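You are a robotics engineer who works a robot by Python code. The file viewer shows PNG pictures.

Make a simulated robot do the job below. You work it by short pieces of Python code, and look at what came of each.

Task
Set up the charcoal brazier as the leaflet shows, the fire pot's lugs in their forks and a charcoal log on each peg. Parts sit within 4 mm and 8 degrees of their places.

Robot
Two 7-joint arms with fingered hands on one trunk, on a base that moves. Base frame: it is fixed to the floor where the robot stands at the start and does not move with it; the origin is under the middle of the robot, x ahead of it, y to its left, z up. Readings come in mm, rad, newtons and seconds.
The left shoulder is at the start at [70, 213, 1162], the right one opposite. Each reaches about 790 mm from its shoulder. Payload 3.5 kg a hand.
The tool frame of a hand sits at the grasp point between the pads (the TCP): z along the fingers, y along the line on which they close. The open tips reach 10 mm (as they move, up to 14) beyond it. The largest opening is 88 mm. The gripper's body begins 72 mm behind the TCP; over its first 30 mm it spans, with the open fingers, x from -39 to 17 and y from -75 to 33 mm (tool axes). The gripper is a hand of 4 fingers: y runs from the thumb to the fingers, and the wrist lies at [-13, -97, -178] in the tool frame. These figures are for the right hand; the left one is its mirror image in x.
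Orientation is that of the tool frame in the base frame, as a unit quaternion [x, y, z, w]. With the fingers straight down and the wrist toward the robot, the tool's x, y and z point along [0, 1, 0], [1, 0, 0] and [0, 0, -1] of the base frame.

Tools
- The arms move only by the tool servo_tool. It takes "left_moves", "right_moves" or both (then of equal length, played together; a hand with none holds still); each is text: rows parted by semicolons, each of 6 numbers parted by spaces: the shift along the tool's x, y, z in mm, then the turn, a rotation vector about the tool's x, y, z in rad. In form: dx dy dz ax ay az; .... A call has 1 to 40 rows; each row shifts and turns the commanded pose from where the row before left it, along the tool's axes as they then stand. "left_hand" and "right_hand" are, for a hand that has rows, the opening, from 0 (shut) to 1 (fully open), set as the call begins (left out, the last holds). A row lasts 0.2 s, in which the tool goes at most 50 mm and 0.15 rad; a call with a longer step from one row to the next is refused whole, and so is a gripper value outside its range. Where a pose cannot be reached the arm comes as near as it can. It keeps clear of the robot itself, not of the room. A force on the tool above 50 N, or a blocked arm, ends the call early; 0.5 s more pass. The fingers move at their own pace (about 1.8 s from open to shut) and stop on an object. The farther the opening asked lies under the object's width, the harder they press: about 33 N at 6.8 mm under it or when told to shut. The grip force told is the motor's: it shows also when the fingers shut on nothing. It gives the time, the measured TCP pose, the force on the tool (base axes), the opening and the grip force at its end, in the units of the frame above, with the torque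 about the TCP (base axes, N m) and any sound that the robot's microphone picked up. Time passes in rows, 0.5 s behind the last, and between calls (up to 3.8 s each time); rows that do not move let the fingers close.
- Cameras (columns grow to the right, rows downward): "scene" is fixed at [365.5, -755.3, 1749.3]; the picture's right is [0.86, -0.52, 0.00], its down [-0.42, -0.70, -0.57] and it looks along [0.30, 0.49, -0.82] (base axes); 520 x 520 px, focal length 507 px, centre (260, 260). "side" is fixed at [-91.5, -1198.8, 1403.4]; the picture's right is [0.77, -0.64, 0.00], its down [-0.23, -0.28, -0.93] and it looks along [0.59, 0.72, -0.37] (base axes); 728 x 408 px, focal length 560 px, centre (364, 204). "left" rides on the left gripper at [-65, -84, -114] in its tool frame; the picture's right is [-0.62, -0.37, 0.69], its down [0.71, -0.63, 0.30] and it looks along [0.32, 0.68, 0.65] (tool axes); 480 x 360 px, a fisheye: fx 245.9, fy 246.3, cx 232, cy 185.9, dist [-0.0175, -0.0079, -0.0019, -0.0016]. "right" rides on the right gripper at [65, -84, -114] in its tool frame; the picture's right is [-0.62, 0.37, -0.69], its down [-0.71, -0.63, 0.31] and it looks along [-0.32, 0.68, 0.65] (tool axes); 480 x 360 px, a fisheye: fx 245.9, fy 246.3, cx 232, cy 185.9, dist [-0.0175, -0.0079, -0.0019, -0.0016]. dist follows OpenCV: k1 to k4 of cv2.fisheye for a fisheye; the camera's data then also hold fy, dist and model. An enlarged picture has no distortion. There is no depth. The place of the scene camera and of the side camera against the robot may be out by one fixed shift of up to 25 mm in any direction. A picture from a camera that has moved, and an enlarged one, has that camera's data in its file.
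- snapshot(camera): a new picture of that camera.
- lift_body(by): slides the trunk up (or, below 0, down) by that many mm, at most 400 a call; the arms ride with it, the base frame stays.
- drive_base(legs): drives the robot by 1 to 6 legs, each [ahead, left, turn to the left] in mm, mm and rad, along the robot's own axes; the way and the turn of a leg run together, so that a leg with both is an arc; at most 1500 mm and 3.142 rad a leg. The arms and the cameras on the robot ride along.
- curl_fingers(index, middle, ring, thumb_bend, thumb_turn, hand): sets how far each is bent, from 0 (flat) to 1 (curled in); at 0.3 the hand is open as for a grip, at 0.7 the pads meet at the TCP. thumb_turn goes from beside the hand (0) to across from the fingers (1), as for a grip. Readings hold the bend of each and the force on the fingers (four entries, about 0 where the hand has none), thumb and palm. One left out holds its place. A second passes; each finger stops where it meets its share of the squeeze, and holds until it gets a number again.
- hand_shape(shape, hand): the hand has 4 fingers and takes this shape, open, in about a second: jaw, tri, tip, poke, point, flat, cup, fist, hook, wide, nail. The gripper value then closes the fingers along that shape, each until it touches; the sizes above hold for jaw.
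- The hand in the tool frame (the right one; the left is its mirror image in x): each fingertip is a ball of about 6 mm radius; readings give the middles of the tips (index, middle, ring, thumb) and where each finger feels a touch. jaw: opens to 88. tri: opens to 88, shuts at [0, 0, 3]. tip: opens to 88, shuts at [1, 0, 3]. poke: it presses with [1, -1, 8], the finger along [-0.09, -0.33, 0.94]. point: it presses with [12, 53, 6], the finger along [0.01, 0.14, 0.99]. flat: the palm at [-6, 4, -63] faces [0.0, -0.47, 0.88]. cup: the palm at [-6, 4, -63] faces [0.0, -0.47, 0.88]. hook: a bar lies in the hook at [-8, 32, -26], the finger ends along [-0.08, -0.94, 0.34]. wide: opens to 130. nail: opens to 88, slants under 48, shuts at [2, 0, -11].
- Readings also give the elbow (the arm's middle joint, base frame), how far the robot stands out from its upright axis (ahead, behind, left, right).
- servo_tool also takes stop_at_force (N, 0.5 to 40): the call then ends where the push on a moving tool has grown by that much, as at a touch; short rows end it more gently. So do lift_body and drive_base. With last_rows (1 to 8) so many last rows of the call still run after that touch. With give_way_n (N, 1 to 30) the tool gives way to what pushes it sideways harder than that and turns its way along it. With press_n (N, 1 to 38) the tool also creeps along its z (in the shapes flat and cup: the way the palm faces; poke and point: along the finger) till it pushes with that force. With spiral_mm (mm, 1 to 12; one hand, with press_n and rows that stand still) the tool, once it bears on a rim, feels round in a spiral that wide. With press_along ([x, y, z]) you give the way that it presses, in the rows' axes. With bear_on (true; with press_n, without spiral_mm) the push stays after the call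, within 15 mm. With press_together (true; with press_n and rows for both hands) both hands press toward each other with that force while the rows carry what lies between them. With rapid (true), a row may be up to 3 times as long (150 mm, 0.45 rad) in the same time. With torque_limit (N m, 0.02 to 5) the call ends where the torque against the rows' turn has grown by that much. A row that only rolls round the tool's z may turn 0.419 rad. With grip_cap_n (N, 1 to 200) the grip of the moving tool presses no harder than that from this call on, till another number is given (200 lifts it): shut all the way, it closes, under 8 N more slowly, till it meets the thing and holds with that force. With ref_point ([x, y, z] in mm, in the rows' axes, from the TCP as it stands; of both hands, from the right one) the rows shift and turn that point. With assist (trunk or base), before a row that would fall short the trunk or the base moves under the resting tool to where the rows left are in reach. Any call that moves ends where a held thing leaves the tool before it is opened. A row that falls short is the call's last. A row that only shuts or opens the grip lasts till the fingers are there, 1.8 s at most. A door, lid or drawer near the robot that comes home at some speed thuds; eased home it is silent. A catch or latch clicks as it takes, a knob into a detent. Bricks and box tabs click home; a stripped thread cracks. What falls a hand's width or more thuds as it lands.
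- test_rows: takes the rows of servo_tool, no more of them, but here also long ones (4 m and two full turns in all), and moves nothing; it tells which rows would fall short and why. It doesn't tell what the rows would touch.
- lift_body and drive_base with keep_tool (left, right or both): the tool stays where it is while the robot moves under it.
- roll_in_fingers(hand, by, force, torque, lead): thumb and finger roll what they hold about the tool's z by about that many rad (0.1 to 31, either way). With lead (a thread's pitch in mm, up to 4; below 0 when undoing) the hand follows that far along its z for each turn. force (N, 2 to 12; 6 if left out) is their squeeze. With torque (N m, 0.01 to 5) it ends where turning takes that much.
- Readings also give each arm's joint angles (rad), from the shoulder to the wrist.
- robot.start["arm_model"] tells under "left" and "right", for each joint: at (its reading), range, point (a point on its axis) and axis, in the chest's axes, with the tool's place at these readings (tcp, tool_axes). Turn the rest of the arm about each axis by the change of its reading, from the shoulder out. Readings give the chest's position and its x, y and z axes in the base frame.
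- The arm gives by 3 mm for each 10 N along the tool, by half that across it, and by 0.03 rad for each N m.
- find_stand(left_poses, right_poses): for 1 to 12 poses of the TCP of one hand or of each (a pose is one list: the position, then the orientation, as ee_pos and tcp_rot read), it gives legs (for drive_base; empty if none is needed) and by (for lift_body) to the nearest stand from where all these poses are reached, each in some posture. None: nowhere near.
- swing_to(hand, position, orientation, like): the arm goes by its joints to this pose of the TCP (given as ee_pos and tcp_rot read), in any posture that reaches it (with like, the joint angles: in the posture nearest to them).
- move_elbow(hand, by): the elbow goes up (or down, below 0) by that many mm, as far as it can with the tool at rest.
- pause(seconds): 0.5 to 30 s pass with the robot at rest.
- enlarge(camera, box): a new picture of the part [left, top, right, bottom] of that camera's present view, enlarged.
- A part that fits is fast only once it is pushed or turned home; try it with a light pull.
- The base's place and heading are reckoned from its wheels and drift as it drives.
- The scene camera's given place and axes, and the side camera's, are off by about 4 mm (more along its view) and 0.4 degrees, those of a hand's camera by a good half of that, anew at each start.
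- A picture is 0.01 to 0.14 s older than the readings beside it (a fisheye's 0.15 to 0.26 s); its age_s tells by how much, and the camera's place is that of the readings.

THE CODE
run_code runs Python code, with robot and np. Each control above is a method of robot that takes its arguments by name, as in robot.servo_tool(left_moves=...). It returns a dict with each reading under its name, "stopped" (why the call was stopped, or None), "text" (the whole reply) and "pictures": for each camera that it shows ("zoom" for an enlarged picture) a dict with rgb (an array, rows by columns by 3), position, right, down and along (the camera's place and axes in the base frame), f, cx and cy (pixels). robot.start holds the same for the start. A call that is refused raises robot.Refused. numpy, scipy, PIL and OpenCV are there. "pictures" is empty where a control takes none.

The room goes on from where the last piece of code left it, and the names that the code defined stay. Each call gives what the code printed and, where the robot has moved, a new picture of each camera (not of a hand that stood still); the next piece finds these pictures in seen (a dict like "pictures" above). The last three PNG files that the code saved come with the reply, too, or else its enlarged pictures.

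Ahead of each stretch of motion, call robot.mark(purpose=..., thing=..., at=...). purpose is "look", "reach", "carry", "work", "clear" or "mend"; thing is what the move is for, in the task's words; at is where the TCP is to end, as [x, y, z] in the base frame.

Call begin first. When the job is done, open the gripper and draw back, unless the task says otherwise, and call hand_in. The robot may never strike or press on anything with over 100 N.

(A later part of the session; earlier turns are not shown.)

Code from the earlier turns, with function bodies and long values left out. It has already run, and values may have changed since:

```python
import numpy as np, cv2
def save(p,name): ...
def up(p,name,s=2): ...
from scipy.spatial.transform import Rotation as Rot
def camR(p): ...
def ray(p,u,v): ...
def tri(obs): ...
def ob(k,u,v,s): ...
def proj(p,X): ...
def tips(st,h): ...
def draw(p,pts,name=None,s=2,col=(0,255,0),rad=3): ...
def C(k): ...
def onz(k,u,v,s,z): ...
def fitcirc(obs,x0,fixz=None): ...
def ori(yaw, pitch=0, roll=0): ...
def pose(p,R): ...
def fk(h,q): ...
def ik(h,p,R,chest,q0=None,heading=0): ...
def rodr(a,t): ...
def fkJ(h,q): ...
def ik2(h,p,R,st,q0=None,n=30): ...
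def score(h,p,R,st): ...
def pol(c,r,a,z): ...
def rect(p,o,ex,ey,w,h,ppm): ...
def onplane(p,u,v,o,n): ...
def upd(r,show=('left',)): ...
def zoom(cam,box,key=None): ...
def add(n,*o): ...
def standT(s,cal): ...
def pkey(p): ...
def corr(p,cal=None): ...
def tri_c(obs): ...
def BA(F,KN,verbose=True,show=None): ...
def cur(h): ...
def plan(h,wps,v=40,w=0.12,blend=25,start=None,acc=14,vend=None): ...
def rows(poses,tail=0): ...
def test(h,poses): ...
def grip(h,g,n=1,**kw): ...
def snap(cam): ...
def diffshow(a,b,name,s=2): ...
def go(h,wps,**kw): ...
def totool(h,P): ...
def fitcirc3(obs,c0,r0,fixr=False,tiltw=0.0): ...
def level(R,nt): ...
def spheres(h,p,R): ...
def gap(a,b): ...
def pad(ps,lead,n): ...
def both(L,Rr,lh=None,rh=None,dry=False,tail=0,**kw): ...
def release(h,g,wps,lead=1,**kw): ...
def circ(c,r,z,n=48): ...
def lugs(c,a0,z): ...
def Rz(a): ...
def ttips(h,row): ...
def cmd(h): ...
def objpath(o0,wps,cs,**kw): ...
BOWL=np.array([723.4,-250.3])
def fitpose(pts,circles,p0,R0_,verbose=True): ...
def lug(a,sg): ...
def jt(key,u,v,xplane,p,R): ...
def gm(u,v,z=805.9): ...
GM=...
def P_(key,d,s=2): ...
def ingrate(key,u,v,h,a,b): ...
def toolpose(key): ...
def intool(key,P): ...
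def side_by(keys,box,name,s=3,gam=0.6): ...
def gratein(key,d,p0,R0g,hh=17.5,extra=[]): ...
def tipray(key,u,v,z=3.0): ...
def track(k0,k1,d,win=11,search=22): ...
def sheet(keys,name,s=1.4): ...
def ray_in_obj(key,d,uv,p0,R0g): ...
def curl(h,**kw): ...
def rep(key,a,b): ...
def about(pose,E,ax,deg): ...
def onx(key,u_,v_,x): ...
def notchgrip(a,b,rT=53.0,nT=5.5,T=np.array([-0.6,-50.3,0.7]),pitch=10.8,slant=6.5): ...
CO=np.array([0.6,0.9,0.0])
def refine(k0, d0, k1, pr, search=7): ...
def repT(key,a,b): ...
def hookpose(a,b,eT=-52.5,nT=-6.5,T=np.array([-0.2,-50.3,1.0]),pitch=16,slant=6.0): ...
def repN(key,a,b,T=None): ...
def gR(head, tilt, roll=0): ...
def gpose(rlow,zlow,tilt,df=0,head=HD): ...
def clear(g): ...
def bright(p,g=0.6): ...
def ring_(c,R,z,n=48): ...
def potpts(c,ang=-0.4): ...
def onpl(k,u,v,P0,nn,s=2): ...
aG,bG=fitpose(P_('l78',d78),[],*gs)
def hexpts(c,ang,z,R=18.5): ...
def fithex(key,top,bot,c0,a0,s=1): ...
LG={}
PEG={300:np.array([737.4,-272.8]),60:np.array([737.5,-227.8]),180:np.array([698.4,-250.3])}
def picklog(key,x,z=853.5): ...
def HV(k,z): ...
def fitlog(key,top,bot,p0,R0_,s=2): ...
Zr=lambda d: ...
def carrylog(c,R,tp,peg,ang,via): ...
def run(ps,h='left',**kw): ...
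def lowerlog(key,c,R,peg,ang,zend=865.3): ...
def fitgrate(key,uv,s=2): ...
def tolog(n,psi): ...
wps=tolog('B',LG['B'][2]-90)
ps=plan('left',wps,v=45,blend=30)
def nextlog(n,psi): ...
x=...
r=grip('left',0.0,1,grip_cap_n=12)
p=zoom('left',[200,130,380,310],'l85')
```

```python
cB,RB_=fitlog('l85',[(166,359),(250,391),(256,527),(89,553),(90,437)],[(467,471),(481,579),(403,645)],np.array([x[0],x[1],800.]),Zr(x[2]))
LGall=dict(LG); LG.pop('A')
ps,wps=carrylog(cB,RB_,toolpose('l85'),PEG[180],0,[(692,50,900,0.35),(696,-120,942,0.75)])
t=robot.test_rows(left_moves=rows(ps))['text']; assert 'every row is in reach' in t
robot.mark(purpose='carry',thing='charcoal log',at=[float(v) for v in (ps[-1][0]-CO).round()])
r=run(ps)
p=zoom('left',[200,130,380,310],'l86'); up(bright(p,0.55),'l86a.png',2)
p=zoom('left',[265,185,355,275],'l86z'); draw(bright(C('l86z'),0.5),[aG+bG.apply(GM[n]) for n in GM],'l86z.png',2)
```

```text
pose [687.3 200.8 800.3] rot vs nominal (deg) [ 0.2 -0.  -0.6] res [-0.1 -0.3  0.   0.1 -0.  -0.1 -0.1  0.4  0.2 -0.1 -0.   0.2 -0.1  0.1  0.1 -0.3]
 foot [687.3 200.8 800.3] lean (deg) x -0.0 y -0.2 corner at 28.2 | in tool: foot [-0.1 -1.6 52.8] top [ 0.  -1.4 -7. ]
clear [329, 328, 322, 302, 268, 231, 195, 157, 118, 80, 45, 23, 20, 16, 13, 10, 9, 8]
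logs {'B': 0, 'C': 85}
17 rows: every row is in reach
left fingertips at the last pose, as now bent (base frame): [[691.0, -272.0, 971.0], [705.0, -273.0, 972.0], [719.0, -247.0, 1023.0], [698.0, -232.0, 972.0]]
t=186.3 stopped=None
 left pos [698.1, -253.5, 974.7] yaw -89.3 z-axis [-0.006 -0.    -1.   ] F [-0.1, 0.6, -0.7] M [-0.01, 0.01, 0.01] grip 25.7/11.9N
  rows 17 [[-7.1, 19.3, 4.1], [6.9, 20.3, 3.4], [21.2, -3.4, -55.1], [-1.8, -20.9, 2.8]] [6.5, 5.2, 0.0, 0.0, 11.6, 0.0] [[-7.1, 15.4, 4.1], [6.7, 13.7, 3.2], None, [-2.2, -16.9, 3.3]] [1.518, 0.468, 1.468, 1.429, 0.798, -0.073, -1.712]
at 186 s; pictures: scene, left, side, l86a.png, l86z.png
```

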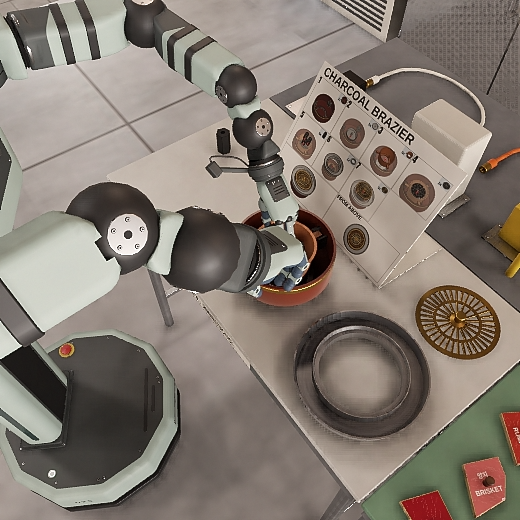

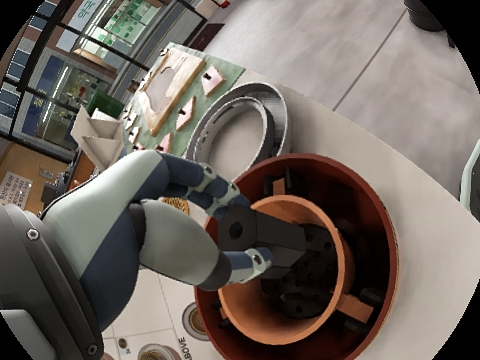

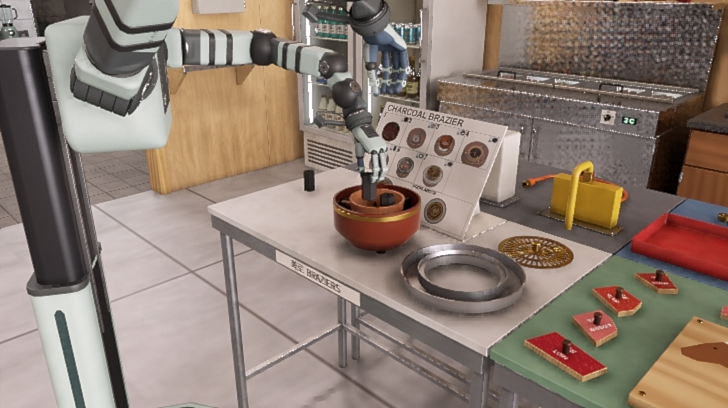

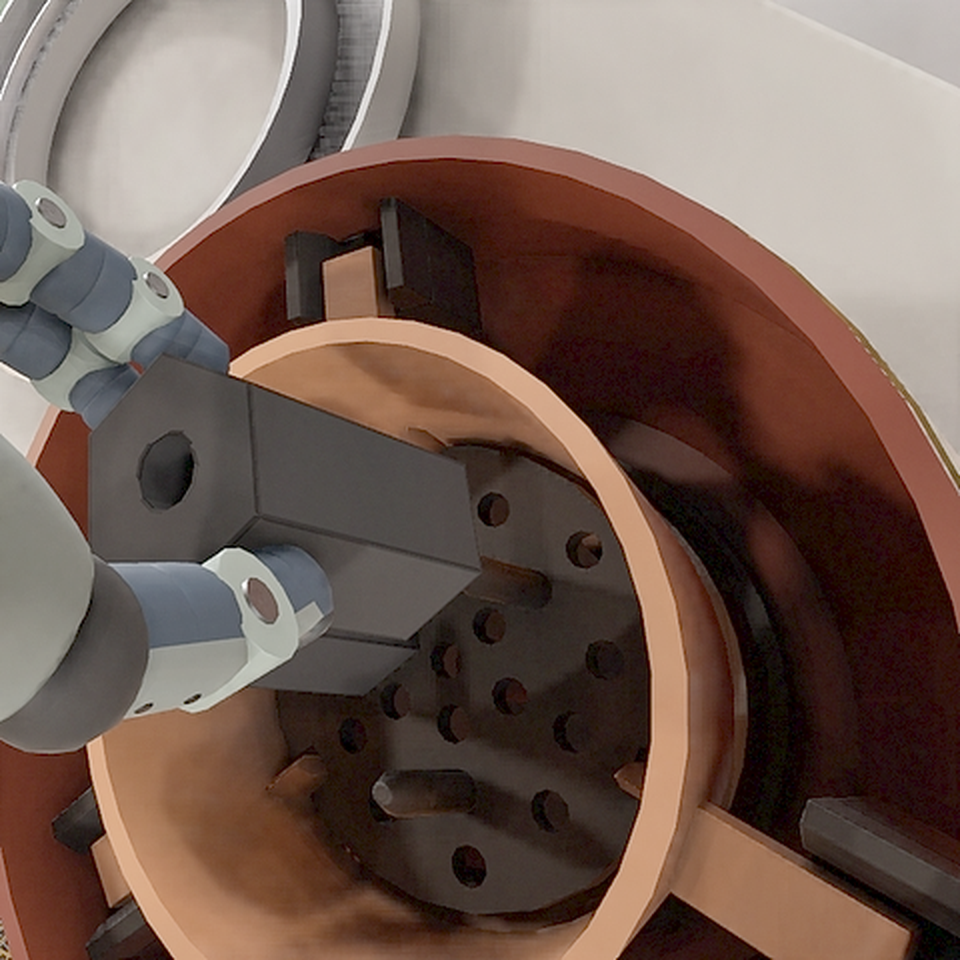

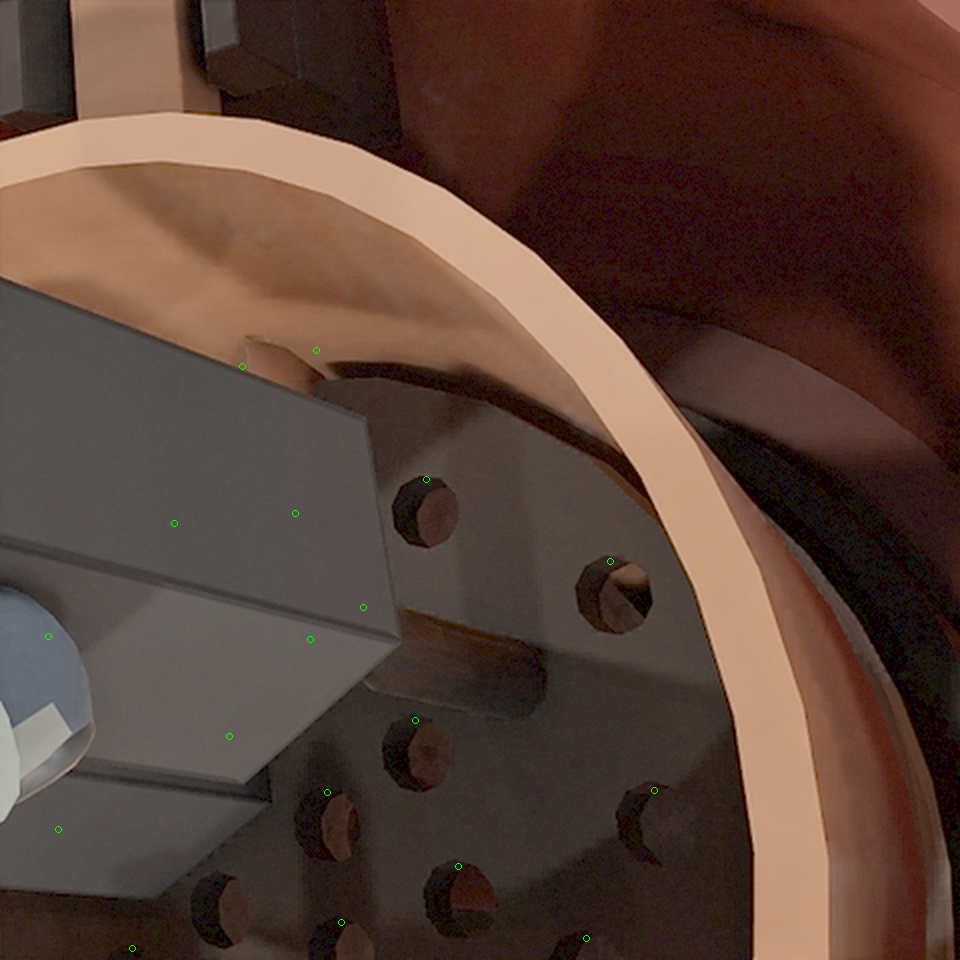

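```python
sh=fitgrate('l86z',[(425,512),(614,595),(418,753),(327,826),(460,900),(655,822)])
print('pot',fitcirc([('l86',2,[(235,362),(290,333),(370,318),(450,330),(520,368),(590,432),(645,520),(680,630),(690,740),(672,890),(630,945),(90,760),(110,850),(150,945)])],[724,-250,915.6,65.3],fixz=915.6))
print('bowl',fitcirc([('l86',2,[(160,260),(230,200),(330,155),(450,136),(560,150),(680,195),(790,270),(880,375),(940,470),(50,415)])],[724,-250,915,105],fixz=915))
c1,R1=fitlog('l86',[(165,353),(249,385),(257,515),(89,542),(89,431)],[(465,463),(480,569),(405,641)],*wps[-1])
print(toolpose('l86'),cur('left')[0])
ps=lowerlog('l86',c1,R1,PEG[180]+sh[:2],0); test('left',ps)
```

```text
grate shift [ 1.92  2.65 -0.06] dev [0.4 0.1 0.2 0.1 0.1 0.4]
pot (array([ 726.8, -245.6,  915.6,   66. ]), np.float64(1.3))
bowl (array([ 724.2, -248.6,  915. ,  102.5]), np.float64(0.9))
pose [ 698.  -251.2  921.9] rot vs nominal (deg) [0.2 0.3 1. ] res [-0.1 -0.4 -0.  -0.4 -0.1  0.   0.   1.2  0.3  0.   0.   0.3  0.1  0.4 -0.1 -0.8]
 foot [ 698.  -251.2  921.9] lean (deg) x 0.3 y -0.2 corner at 1.0 | in tool: foot [-0.6 -0.6 52.8] top [-0.5 -0.3 -7. ]
(array([ 699.34914634, -252.61271412,  974.78326794]), Rotation.from_matrix(array([[ 0.99993397,  0.01101862, -0.00326426],
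                            [ 0.01101484, -0.99993865, -0.00117397],
                            [-0.00327699,  0.00113793, -0.99999398]]))) [ 698.1 -253.5  974.7]
correction [2.4 3.6]
9 rows: every row is in reach
left fingertips at the last pose, as now bent (base frame): [[693.0, -268.0, 914.0], [707.0, -269.0, 915.0], [721.0, -247.0, 973.0], [698.0, -228.0, 915.0]]
at 186 s; pictures: scene, side
```

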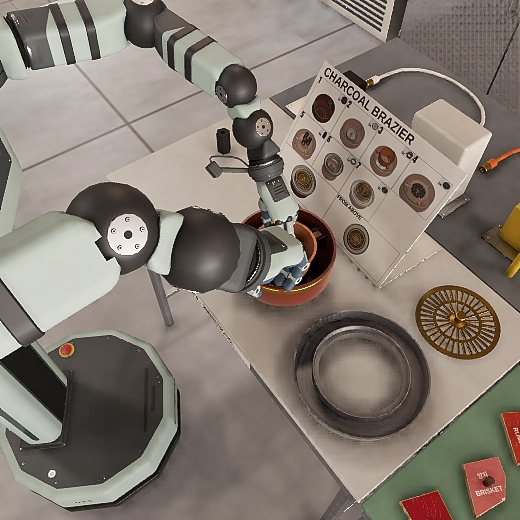

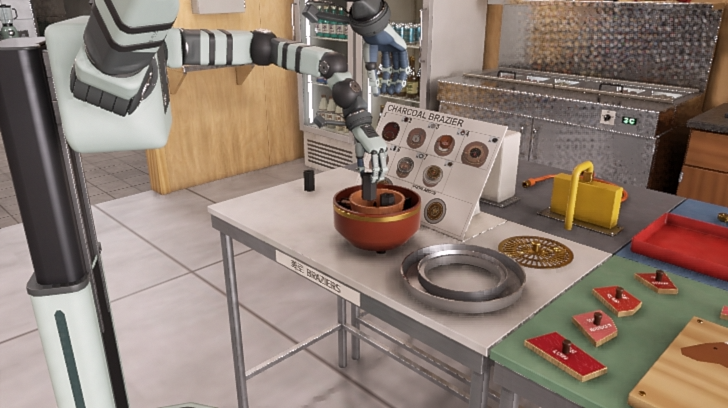

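```python
p=zoom('left',[175,125,415,360],'l86w'); print(p['rgb'].shape)
draw(bright(C('l86w'),0.7),np.r_[ring_(BOWL,105,915),ring_(BOWL,99.6,915),ring_([724,-250.3],65.3,915.6)],'l86w.png',2,rad=2)
p=zoom('side',[320,165,435,260],'s86'); draw(C('s86'),np.r_[ring_(BOWL,105,915),ring_([724,-250.3],65.3,915.6)],'s86.png',1.5,rad=2)
```

```text
(480, 480, 3)
at 186 s; pictures: l86w.png, s86.png
```

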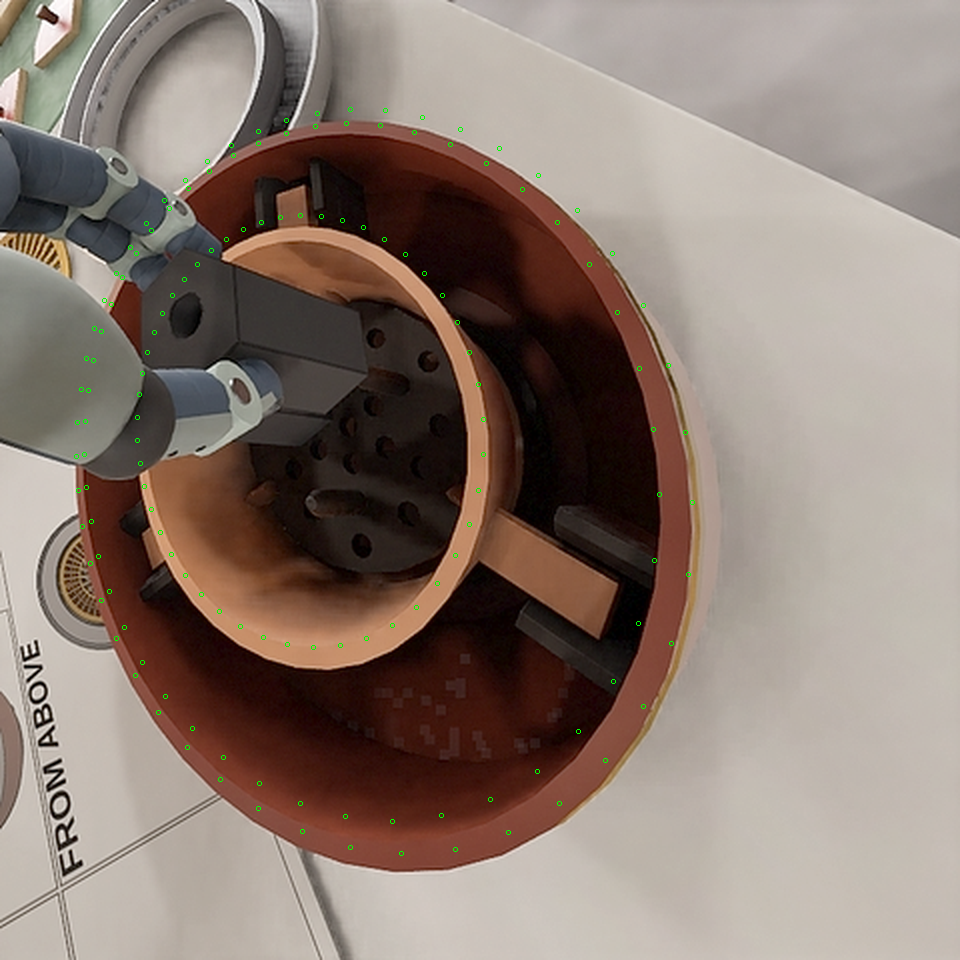

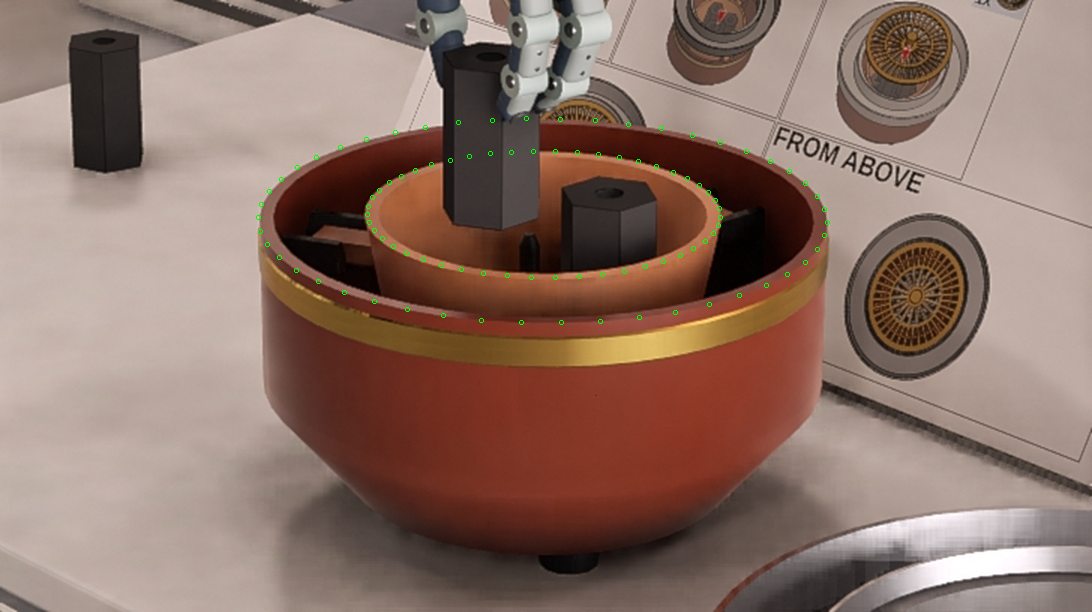

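```python
H=hexpts([c1[0]-sh[0],c1[1]-sh[1]],1.0,921.9,18.15); print((proj(C('s86'),H)*1.5).round(), (proj(C('s86'),[[737.5,-227.8,896.2]])*1.5).round())
robot.mark(purpose='carry',thing='charcoal log',at=[float(v) for v in (ps[-1][0]-CO).round()])
r=run(ps,stop_at_force=5)
p=zoom('left',[200,130,380,310],'l87'); up(bright(p,0.5),'l87a.png',2)
print(toolpose('l87')[0],ps[-1][0])
```

```text
[[530. 204.]
 [483. 198.]
 [446. 210.]
 [455. 228.]
 [502. 233.]
 [540. 222.]] [[531. 235.]]
t=189.2 stopped=None
 left pos [701.0, -250.5, 919.0] yaw -90.3 z-axis [ 0.002 -0.006 -1.   ] F [0.1, -0.9, -0.6] M [-0.07, 0.01, 0.02] grip 25.4/11.7N
  rows 9 [[-7.1, 19.3, 4.1], [6.9, 20.3, 3.4], [21.2, -3.4, -55.1], [-0.9, -19.9, 3.0]] [6.4, 6.2, 0.0, 0.1, 11.6, 0.0] [[-6.4, 15.0, 3.9], [7.2, 14.3, 3.9], None, [-1.1, -16.6, 3.2]] [1.405, 0.45, 1.433, 1.349, 0.7, -0.061, -1.822]
[ 701.1390201  -249.74444995  919.35265671] [ 701.45777447 -248.91081637  918.15504429]
at 189 s; pictures: scene, left, side, l87a.png
```

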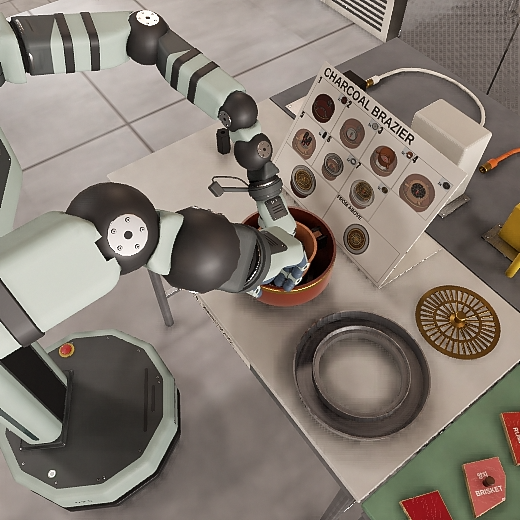

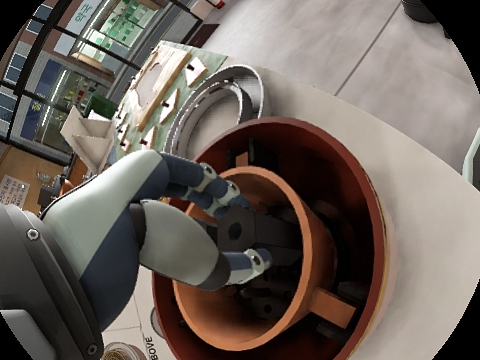

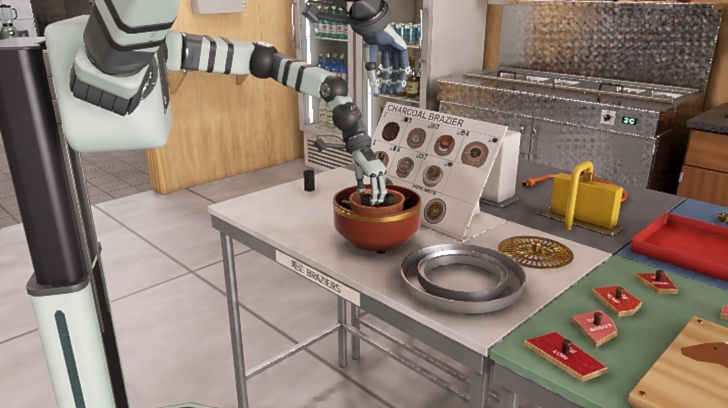

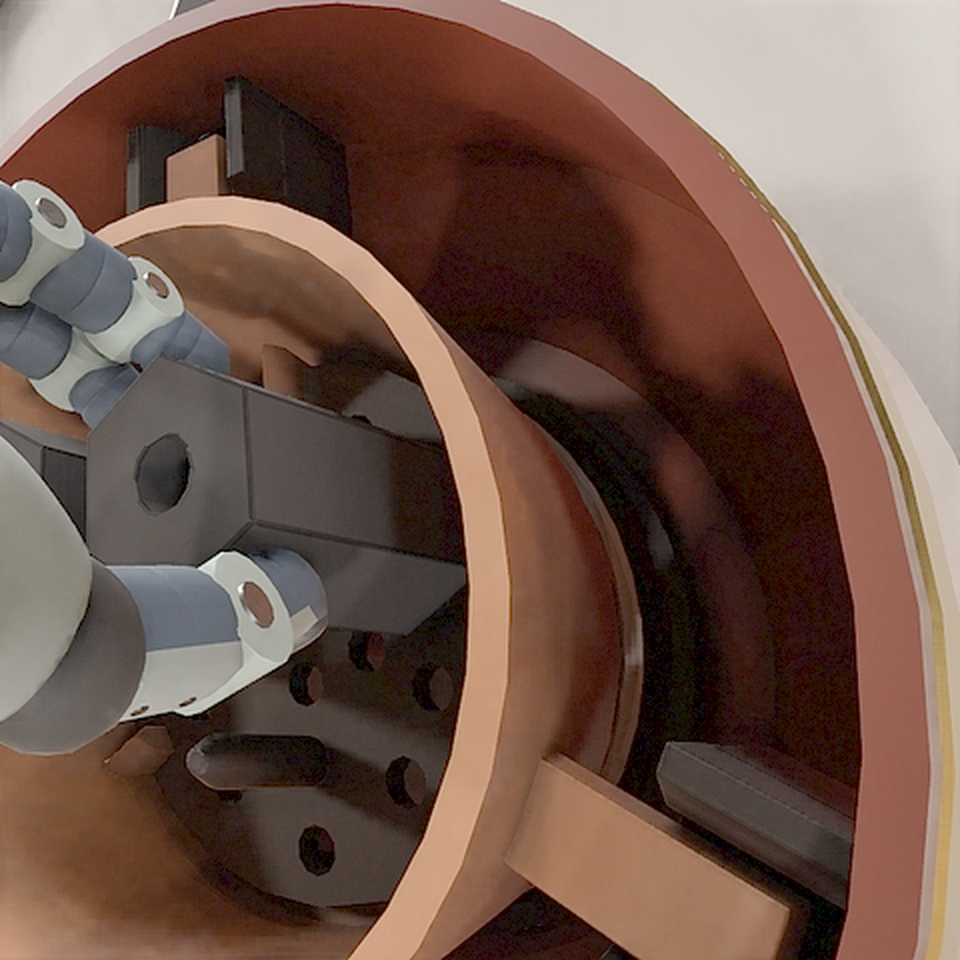

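```python
r=nextlog('C',LG['C'][2]-90)
p=zoom('left',[200,130,380,310],'l88'); draw(bright(C('l88'),0.6),np.r_[hexpts(LG['C'],LG['C'][2],859.8,18.3),hexpts(LG['C'],LG['C'][2],800,18.3)],'l88o.png',2)
```

```text
t=191.5 stopped=None
 left pos [700.8, -249.2, 940.5] yaw -90.3 z-axis [ 0.002 -0.006 -1.   ] F [0.0, -0.1, 0.4] M [-0.01, 0.0, -0.01] grip 40.8/0.3N
  rows 5 [[-7.7, 26.9, 4.0], [7.2, 25.5, 3.3], [21.1, -5.4, -46.9], [-0.2, -28.3, 3.7]] [0.1, 0.0, 0.1, 0.1, 0.0, 0.1] None [1.45, 0.463, 1.44, 1.388, 0.735, -0.066, -1.785]
t=195.5 stopped=None
 left pos [808.6, 161.8, 888.1] yaw -39.6 z-axis [-0.001  0.002 -1.   ] F [-0.1, 0.5, -0.8] M [0.03, 0.03, -0.01] grip 46.7/0.0N
  rows 14 [[-8.4, 29.7, 4.8], [6.9, 30.0, 2.6], [21.1, -5.4, -46.9], [-0.2, -30.3, 2.6]] [0.1, 0.0, 0.0, 0.0, 0.0, 0.0] None [1.346, 1.396, 1.286, 1.562, 0.419, -0.023, -1.663]
at 195 s; pictures: scene, left, side, l88o.png
```

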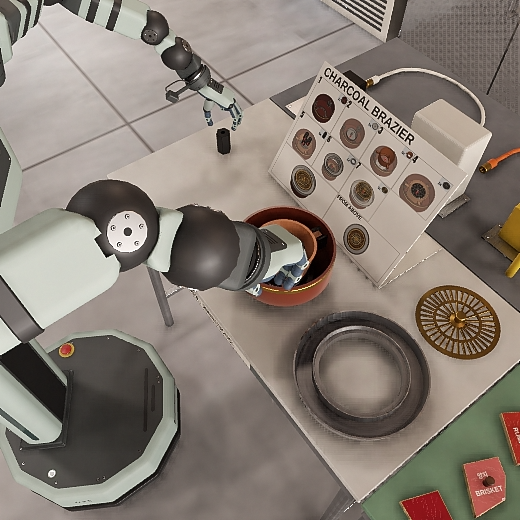

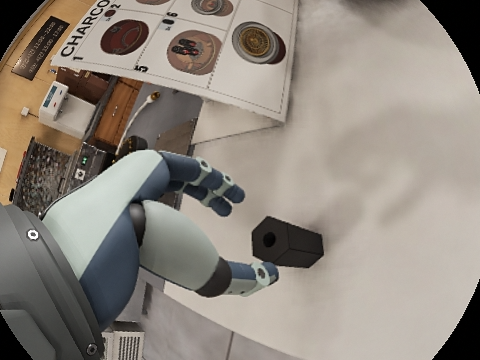

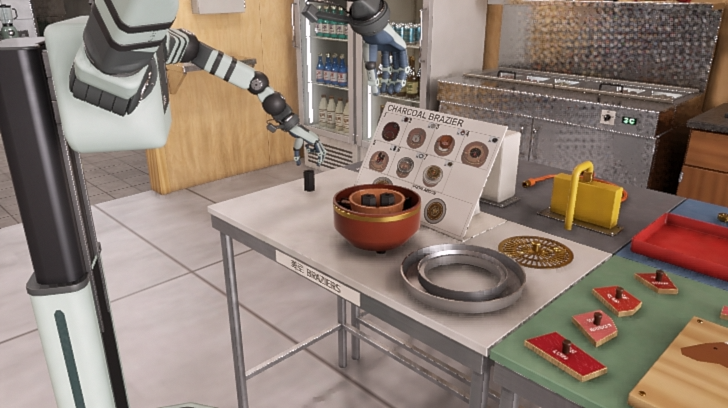

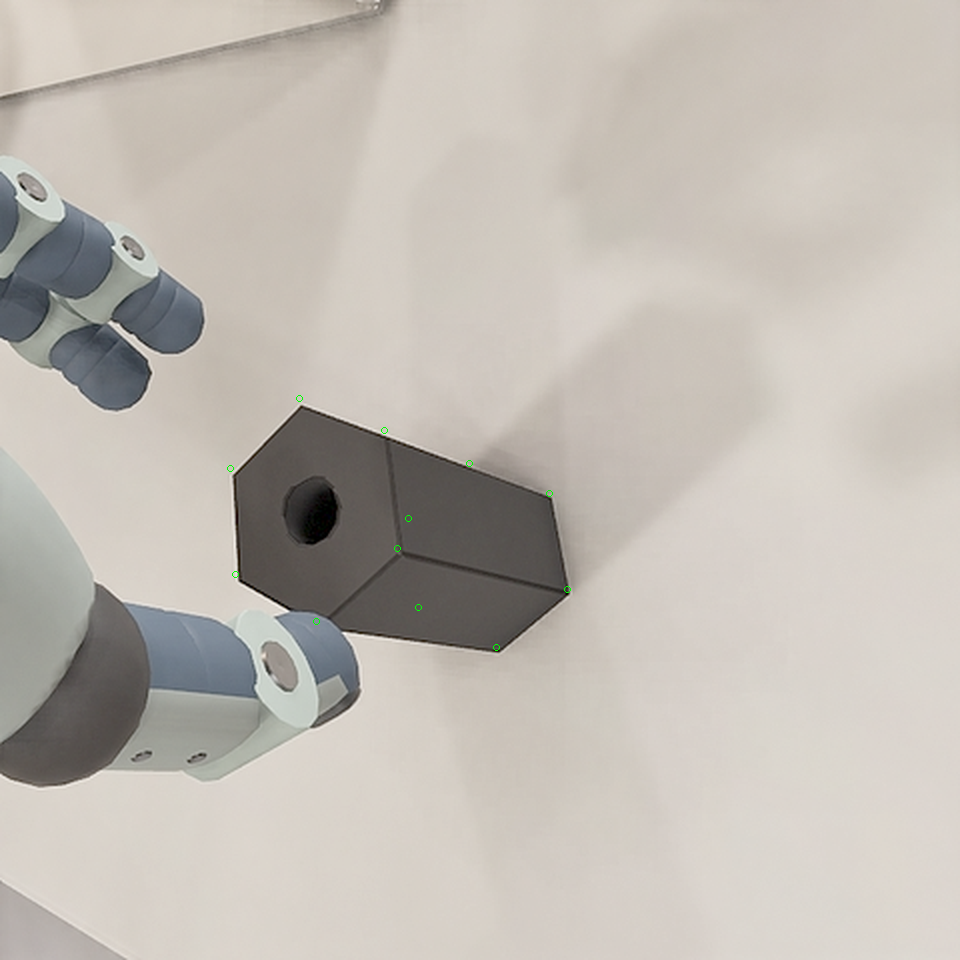

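```python
x=fithex('l88',[(301,406),(386,437),(401,554),(238,580),(233,475)],[(551,497),(569,594),(499,653)],LG['C'],LG['C'][2],s=2)
r=picklog('l88',x)
r=grip('left',0.0,1,grip_cap_n=12)
print(r.get('left_touch'))
p=zoom('left',[200,130,380,310],'l89'); up(bright(p,0.6),'l89a.png',2)
```

```text
l88 [808.1 163.   51.1  18.1] 0.2
psi -38.9 move [ -1.1   0.4 -33.5]
t=196.7 stopped=None
 left pos [808.5, 161.5, 856.6] yaw -38.7 z-axis [-0.001  0.002 -1.   ] F [0.5, -0.5, 0.3] M [0.02, 0.02, 0.01] grip 41.0/0.1N
  rows 5 err [-0.6 -1.4  3.1] [0.1  0.05 0.22]
  > left joints allow a turn about the tool's z of: [1.571, -2.443]
  vs chain [ 1.1 -0.7  2. ] [ 0.14 -0.05  0.27]
t=197.8 stopped=None
 left pos [809.0, 162.8, 854.9] yaw -38.6 z-axis [-0.001  0.002 -1.   ] F [-0.2, 1.2, 0.2] M [-0.02, 0.0, 0.0] grip 29.3/11.9N
  tips [[-8.0, 20.8, 3.1], [7.0, 20.3, 3.0], [21.0, -6.4, -48.3], [-0.2, -20.3, 1.3]] [2.2, 3.6, 0.0, 0.0, 6.0, 0.1] [0.57, 0.58, 0.96, 0.56, 1.0]
  > left joints allow a turn about the tool's z of: [1.571, -2.443]
[[-6.7, 15.6, 3.2], [7.1, 16.5, 2.8], None, [-0.2, -16.0, 1.9]]
at 198 s; pictures: scene, left, side, l89a.png
```

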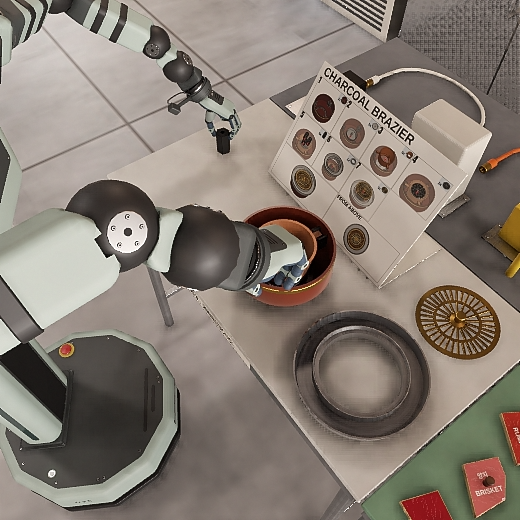

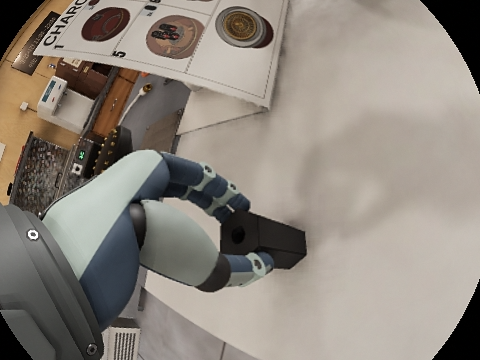

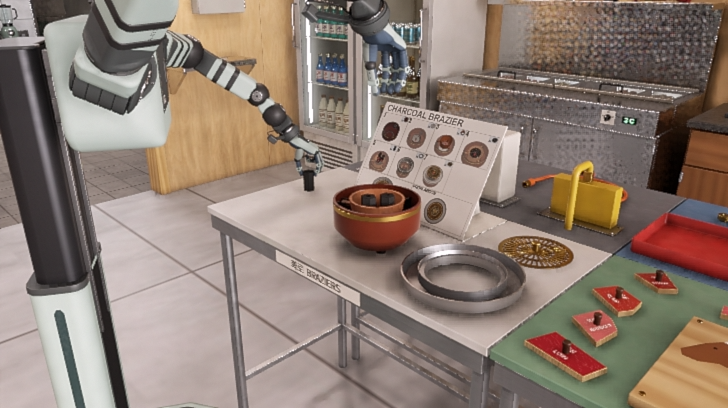

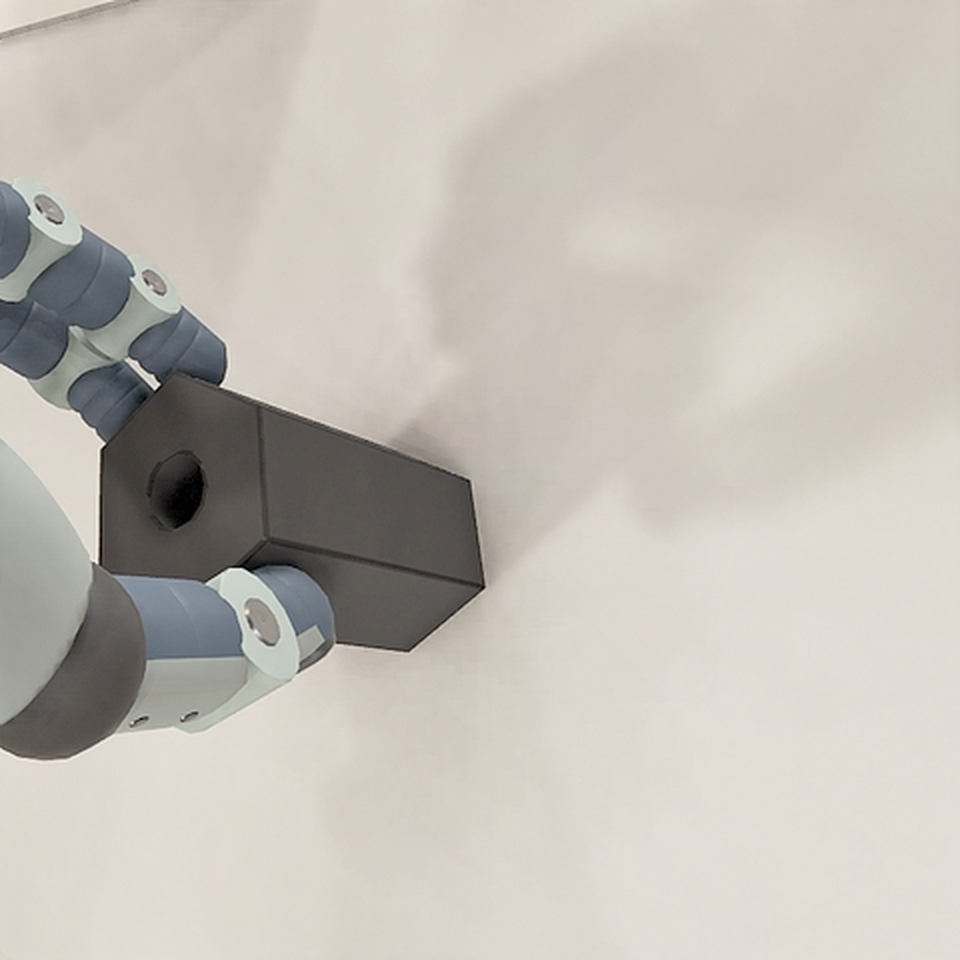

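```python
cC,RC_=fitlog('l89',[(174,372),(259,406),(267,539),(99,563),(101,448)],[(470,480),(485,587),(410,652)],np.array([x[0],x[1],800.]),Zr(x[2]))
LG.pop('B')
ps,wps=carrylog(cC,RC_,toolpose('l89'),PEG[60],60,[(772,45,895,0.35),(746,-112,944,0.75)])
t=robot.test_rows(left_moves=rows(ps))['text']; assert 'every row is in reach' in t
robot.mark(purpose='carry',thing='charcoal log',at=[float(v) for v in (ps[-1][0]-CO).round()])
r=run(ps)
p=zoom('left',[200,130,380,310],'l90'); up(bright(p,0.55),'l90a.png',2)
p=zoom('left',[265,185,355,275],'l90z'); draw(bright(C('l90z'),0.5),[aG+bG.apply(GM[n]) for n in GM],'l90z.png',2)
p=zoom('side',[345,165,410,220],'s90'); up(bright(p,0.7),'s90.png',1.5)
```

```text
pose [807.2 165.8 798.6] rot vs nominal (deg) [-0.   0.1 -0.2] res [ 0.1 -0.3  0.  -0.1 -0.2 -0.1  0.1  0.6  0.1  0.1  0.1  0.2  0.   0.1 -0.2 -0.3]
 foot [807.2 165.8 798.6] lean (deg) x 0.1 y 0.0 corner at 50.9 | in tool: foot [ 1.3 -1.8 56. ] top [ 1.4 -1.7 -3.8]
clear [301, 300, 295, 276, 243, 208, 172, 135, 97, 61, 31, 22, 18, 14, 11, 9, 8]
logs {'C': 0}
16 rows: every row is in reach
left fingertips at the last pose, as now bent (base frame): [[752.0, -247.0, 977.0], [759.0, -235.0, 977.0], [744.0, -210.0, 1028.0], [720.0, -221.0, 978.0]]
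t=201.5 stopped=None
 left pos [737.9, -233.0, 980.2] yaw -29.5 z-axis [ 0.002 -0.003 -1.   ] F [0.7, -0.7, -0.8] M [-0.01, -0.02, 0.01] grip 28.0/12.6N
  rows 16 [[-8.0, 20.8, 3.1], [7.9, 19.3, 2.9], [21.4, -3.9, -55.7], [-0.3, -19.9, 2.2]] [4.6, 5.9, 0.0, 0.0, 10.5, 0.0] [[-7.5, 15.6, 3.1], [8.1, 16.6, 2.8], None, [1.1, -16.1, 1.2]] [1.515, 0.384, 1.532, 1.527, 1.145, 0.604, -0.625]
at 201 s; pictures: scene, left, side, l90a.png, l90z.png, s90.png
```

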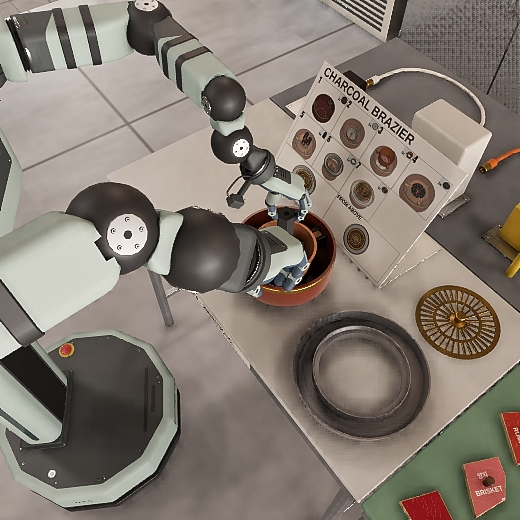

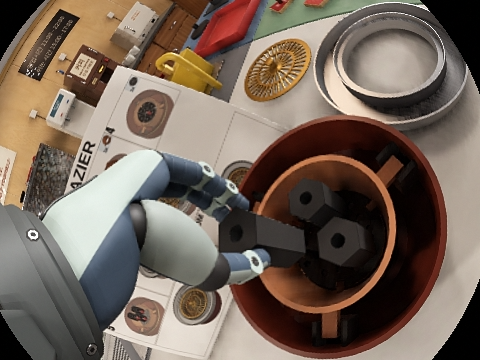

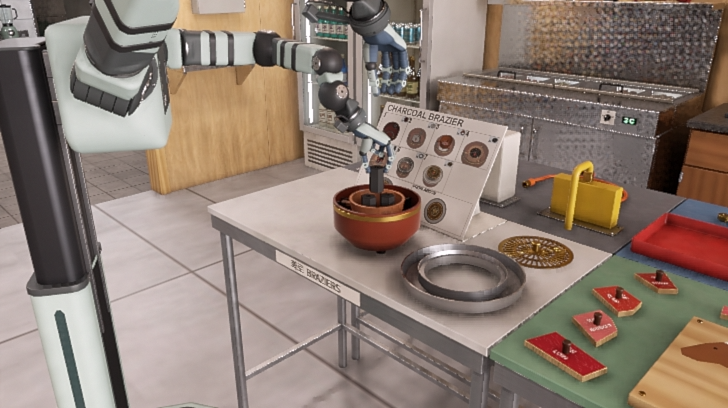

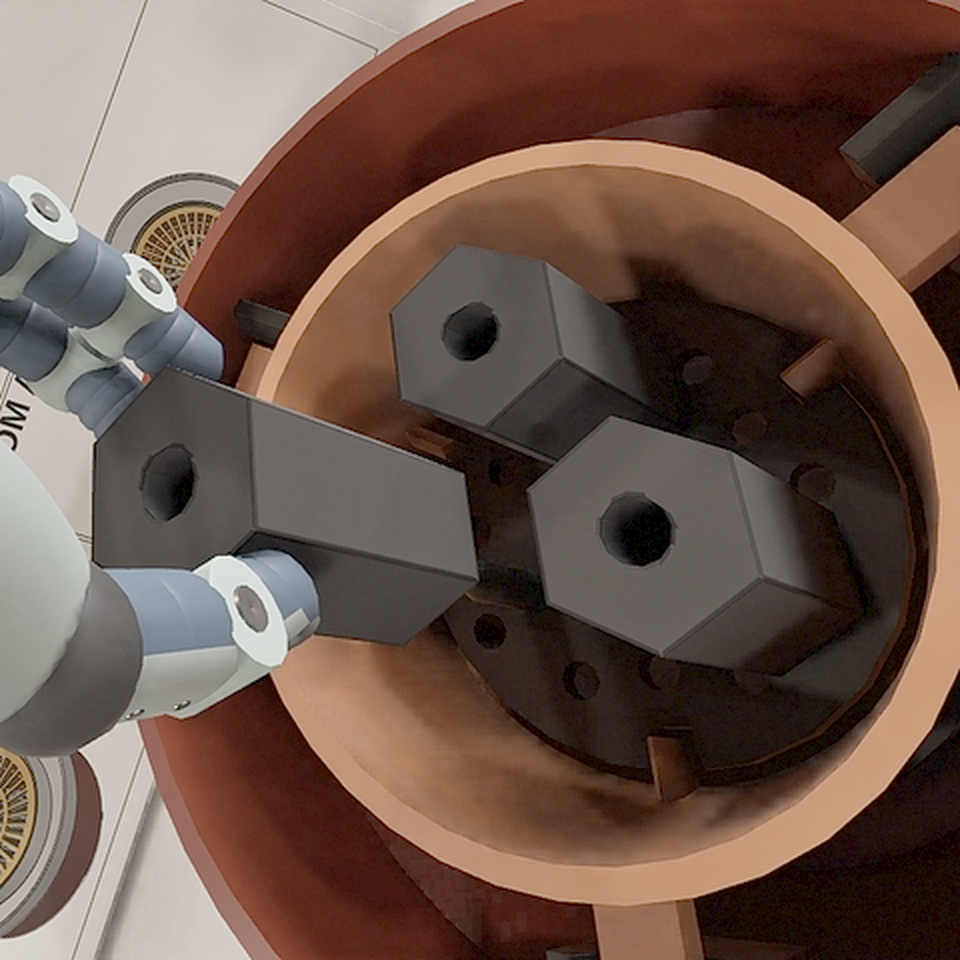

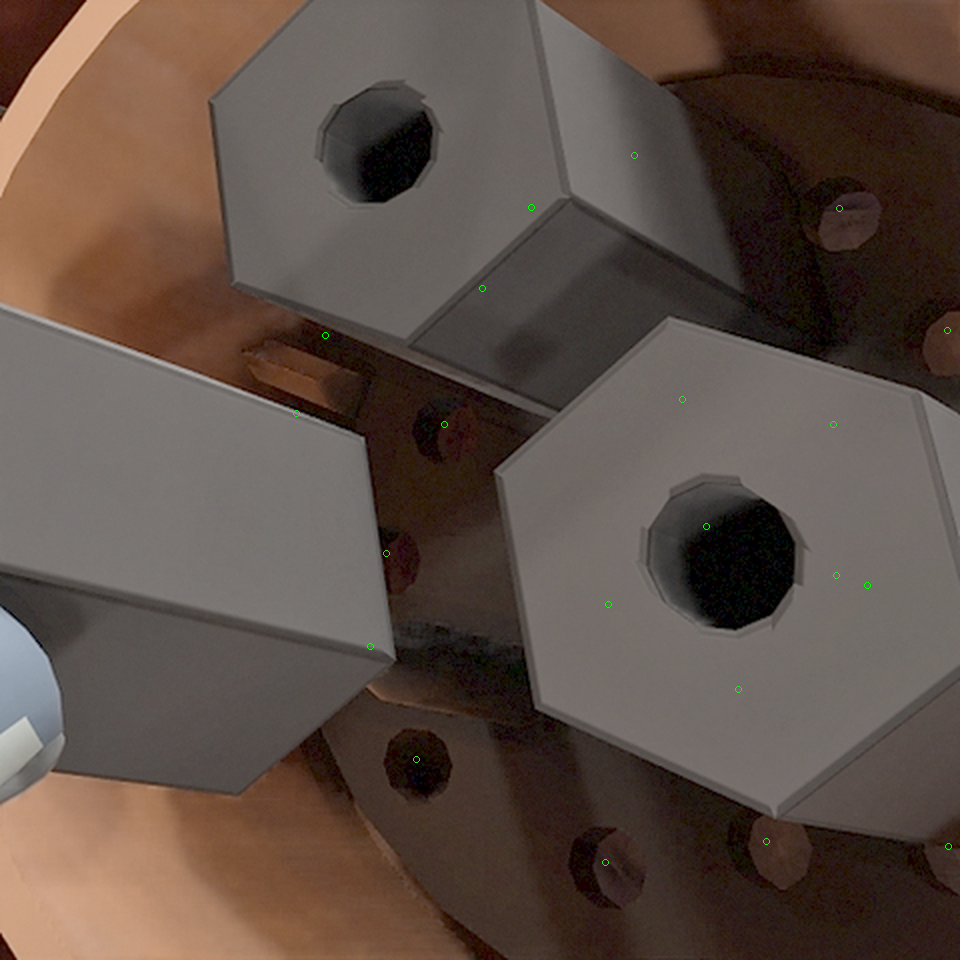

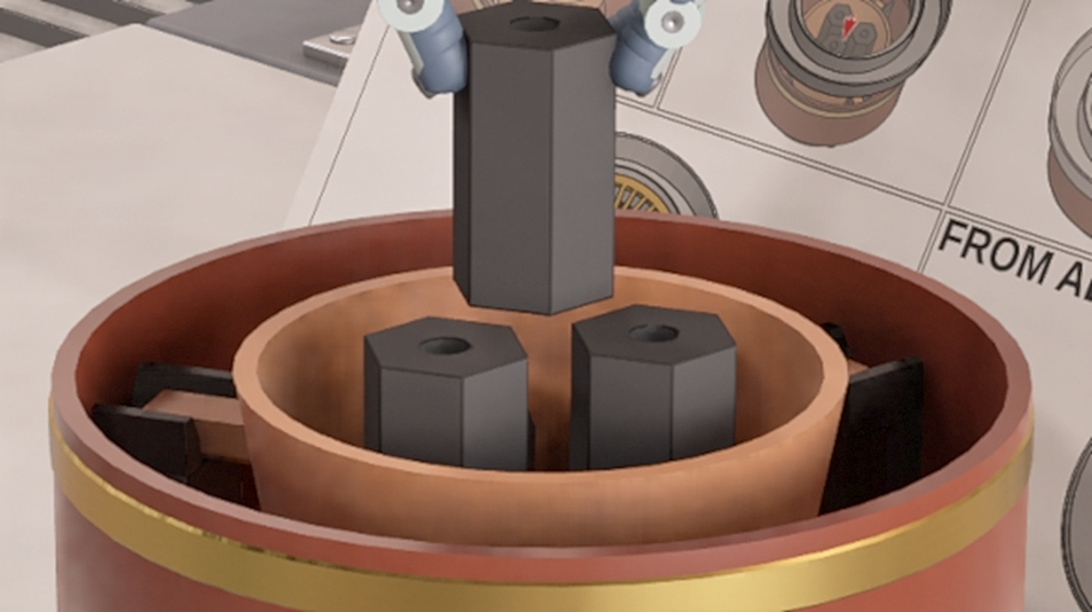

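```python
sh=fitgrate('l90z',[(841,214),(445,430),(418,765),(607,868),(769,849)])
c1,R1=fitlog('l90',[(168,364),(251,399),(255,529),(92,556),(93,441)],[(465,473),(478,580),(403,645)],*wps[-1])
def fittop(key,uv,z,s=2):
    P=np.array([onz(key,u,v,s,z) for u,v in uv]); c=P.mean(0); A_=np.degrees(np.arctan2(P[:,1]-c[1],P[:,0]-c[0])); A_=(A_+30)%60-30
    print('top centre',(c-sh).round(1),'R',np.hypot(*(P-c)[:,:2].T).mean().round(1),'corner angle',A_.mean().round(1))
fittop('l90',[(456,245),(546,262),(563,358),(487,428),(398,401),(390,312)],925.5)
fittop('l90',[(610,417),(729,450),(762,577),(662,654),(546,604),(527,491)],925.5)
ps=lowerlog('l90',c1,R1,PEG[60]+sh[:2],60)
assert np.linalg.norm(PEG[60]+sh[:2]-c1[:2])<6
robot.mark(purpose='carry',thing='charcoal log',at=[float(v) for v in (ps[-1][0]-CO).round()])
r=run(ps,stop_at_force=5)
p=zoom('left',[200,130,380,310],'l91'); up(bright(p,0.5),'l91a.png',2)
print(toolpose('l91')[0],ps[-1][0])
p=zoom('side',[345,165,410,220],'s91'); up(bright(p,0.7),'s91.png',1.5)
```

```text
grate shift [-0.32  0.54  0.02] dev [0.  0.1 0.1 0.2 0.1]
pose [ 738.  -230.9  924.9] rot vs nominal (deg) [-0.3  0.2 -0.3] res [-0.1 -0.2 -0.1 -0.2  0.1  0.1 -0.   0.3  0.3 -0.1 -0.   0.3  0.1  0.1 -0.1 -0.3]
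 foot [ 738.  -230.9  924.9] lean (deg) x 0.2 y 0.3 corner at 59.7 | in tool: foot [ 1.1 -0.5 55.2] top [ 1.5 -0.2 -4.6]
top centre [ 737.6 -271.4  925.5] R 18.3 corner angle 0.7
top centre [ 699.1 -248.8  925.5] R 18.2 corner angle 1.3
correction [-0.8  3.6]
t=205.2 stopped=None
 left pos [737.0, -228.3, 921.2] yaw -29.7 z-axis [ 0.002  0.008 -1.   ] F [1.0, -0.7, 0.5] M [0.0, -0.02, -0.01] grip 28.0/11.7N
  rows 10 [[-8.0, 20.8, 3.1], [7.9, 19.3, 2.9], [21.4, -3.9, -55.7], [-0.3, -19.9, 2.2]] [5.0, 6.2, 0.0, 0.0, 10.4, 0.0] [[-6.9, 16.2, 2.5], [8.0, 15.9, 3.0], None, [1.1, -15.8, 1.0]] [1.428, 0.379, 1.431, 1.48, 0.967, 0.653, -0.71]
[ 737.11413188 -227.79940515  921.92077103] [ 737.745541   -228.62754411  920.48696314]
at 205 s; pictures: scene, left, side, l91a.png, s91.png
```

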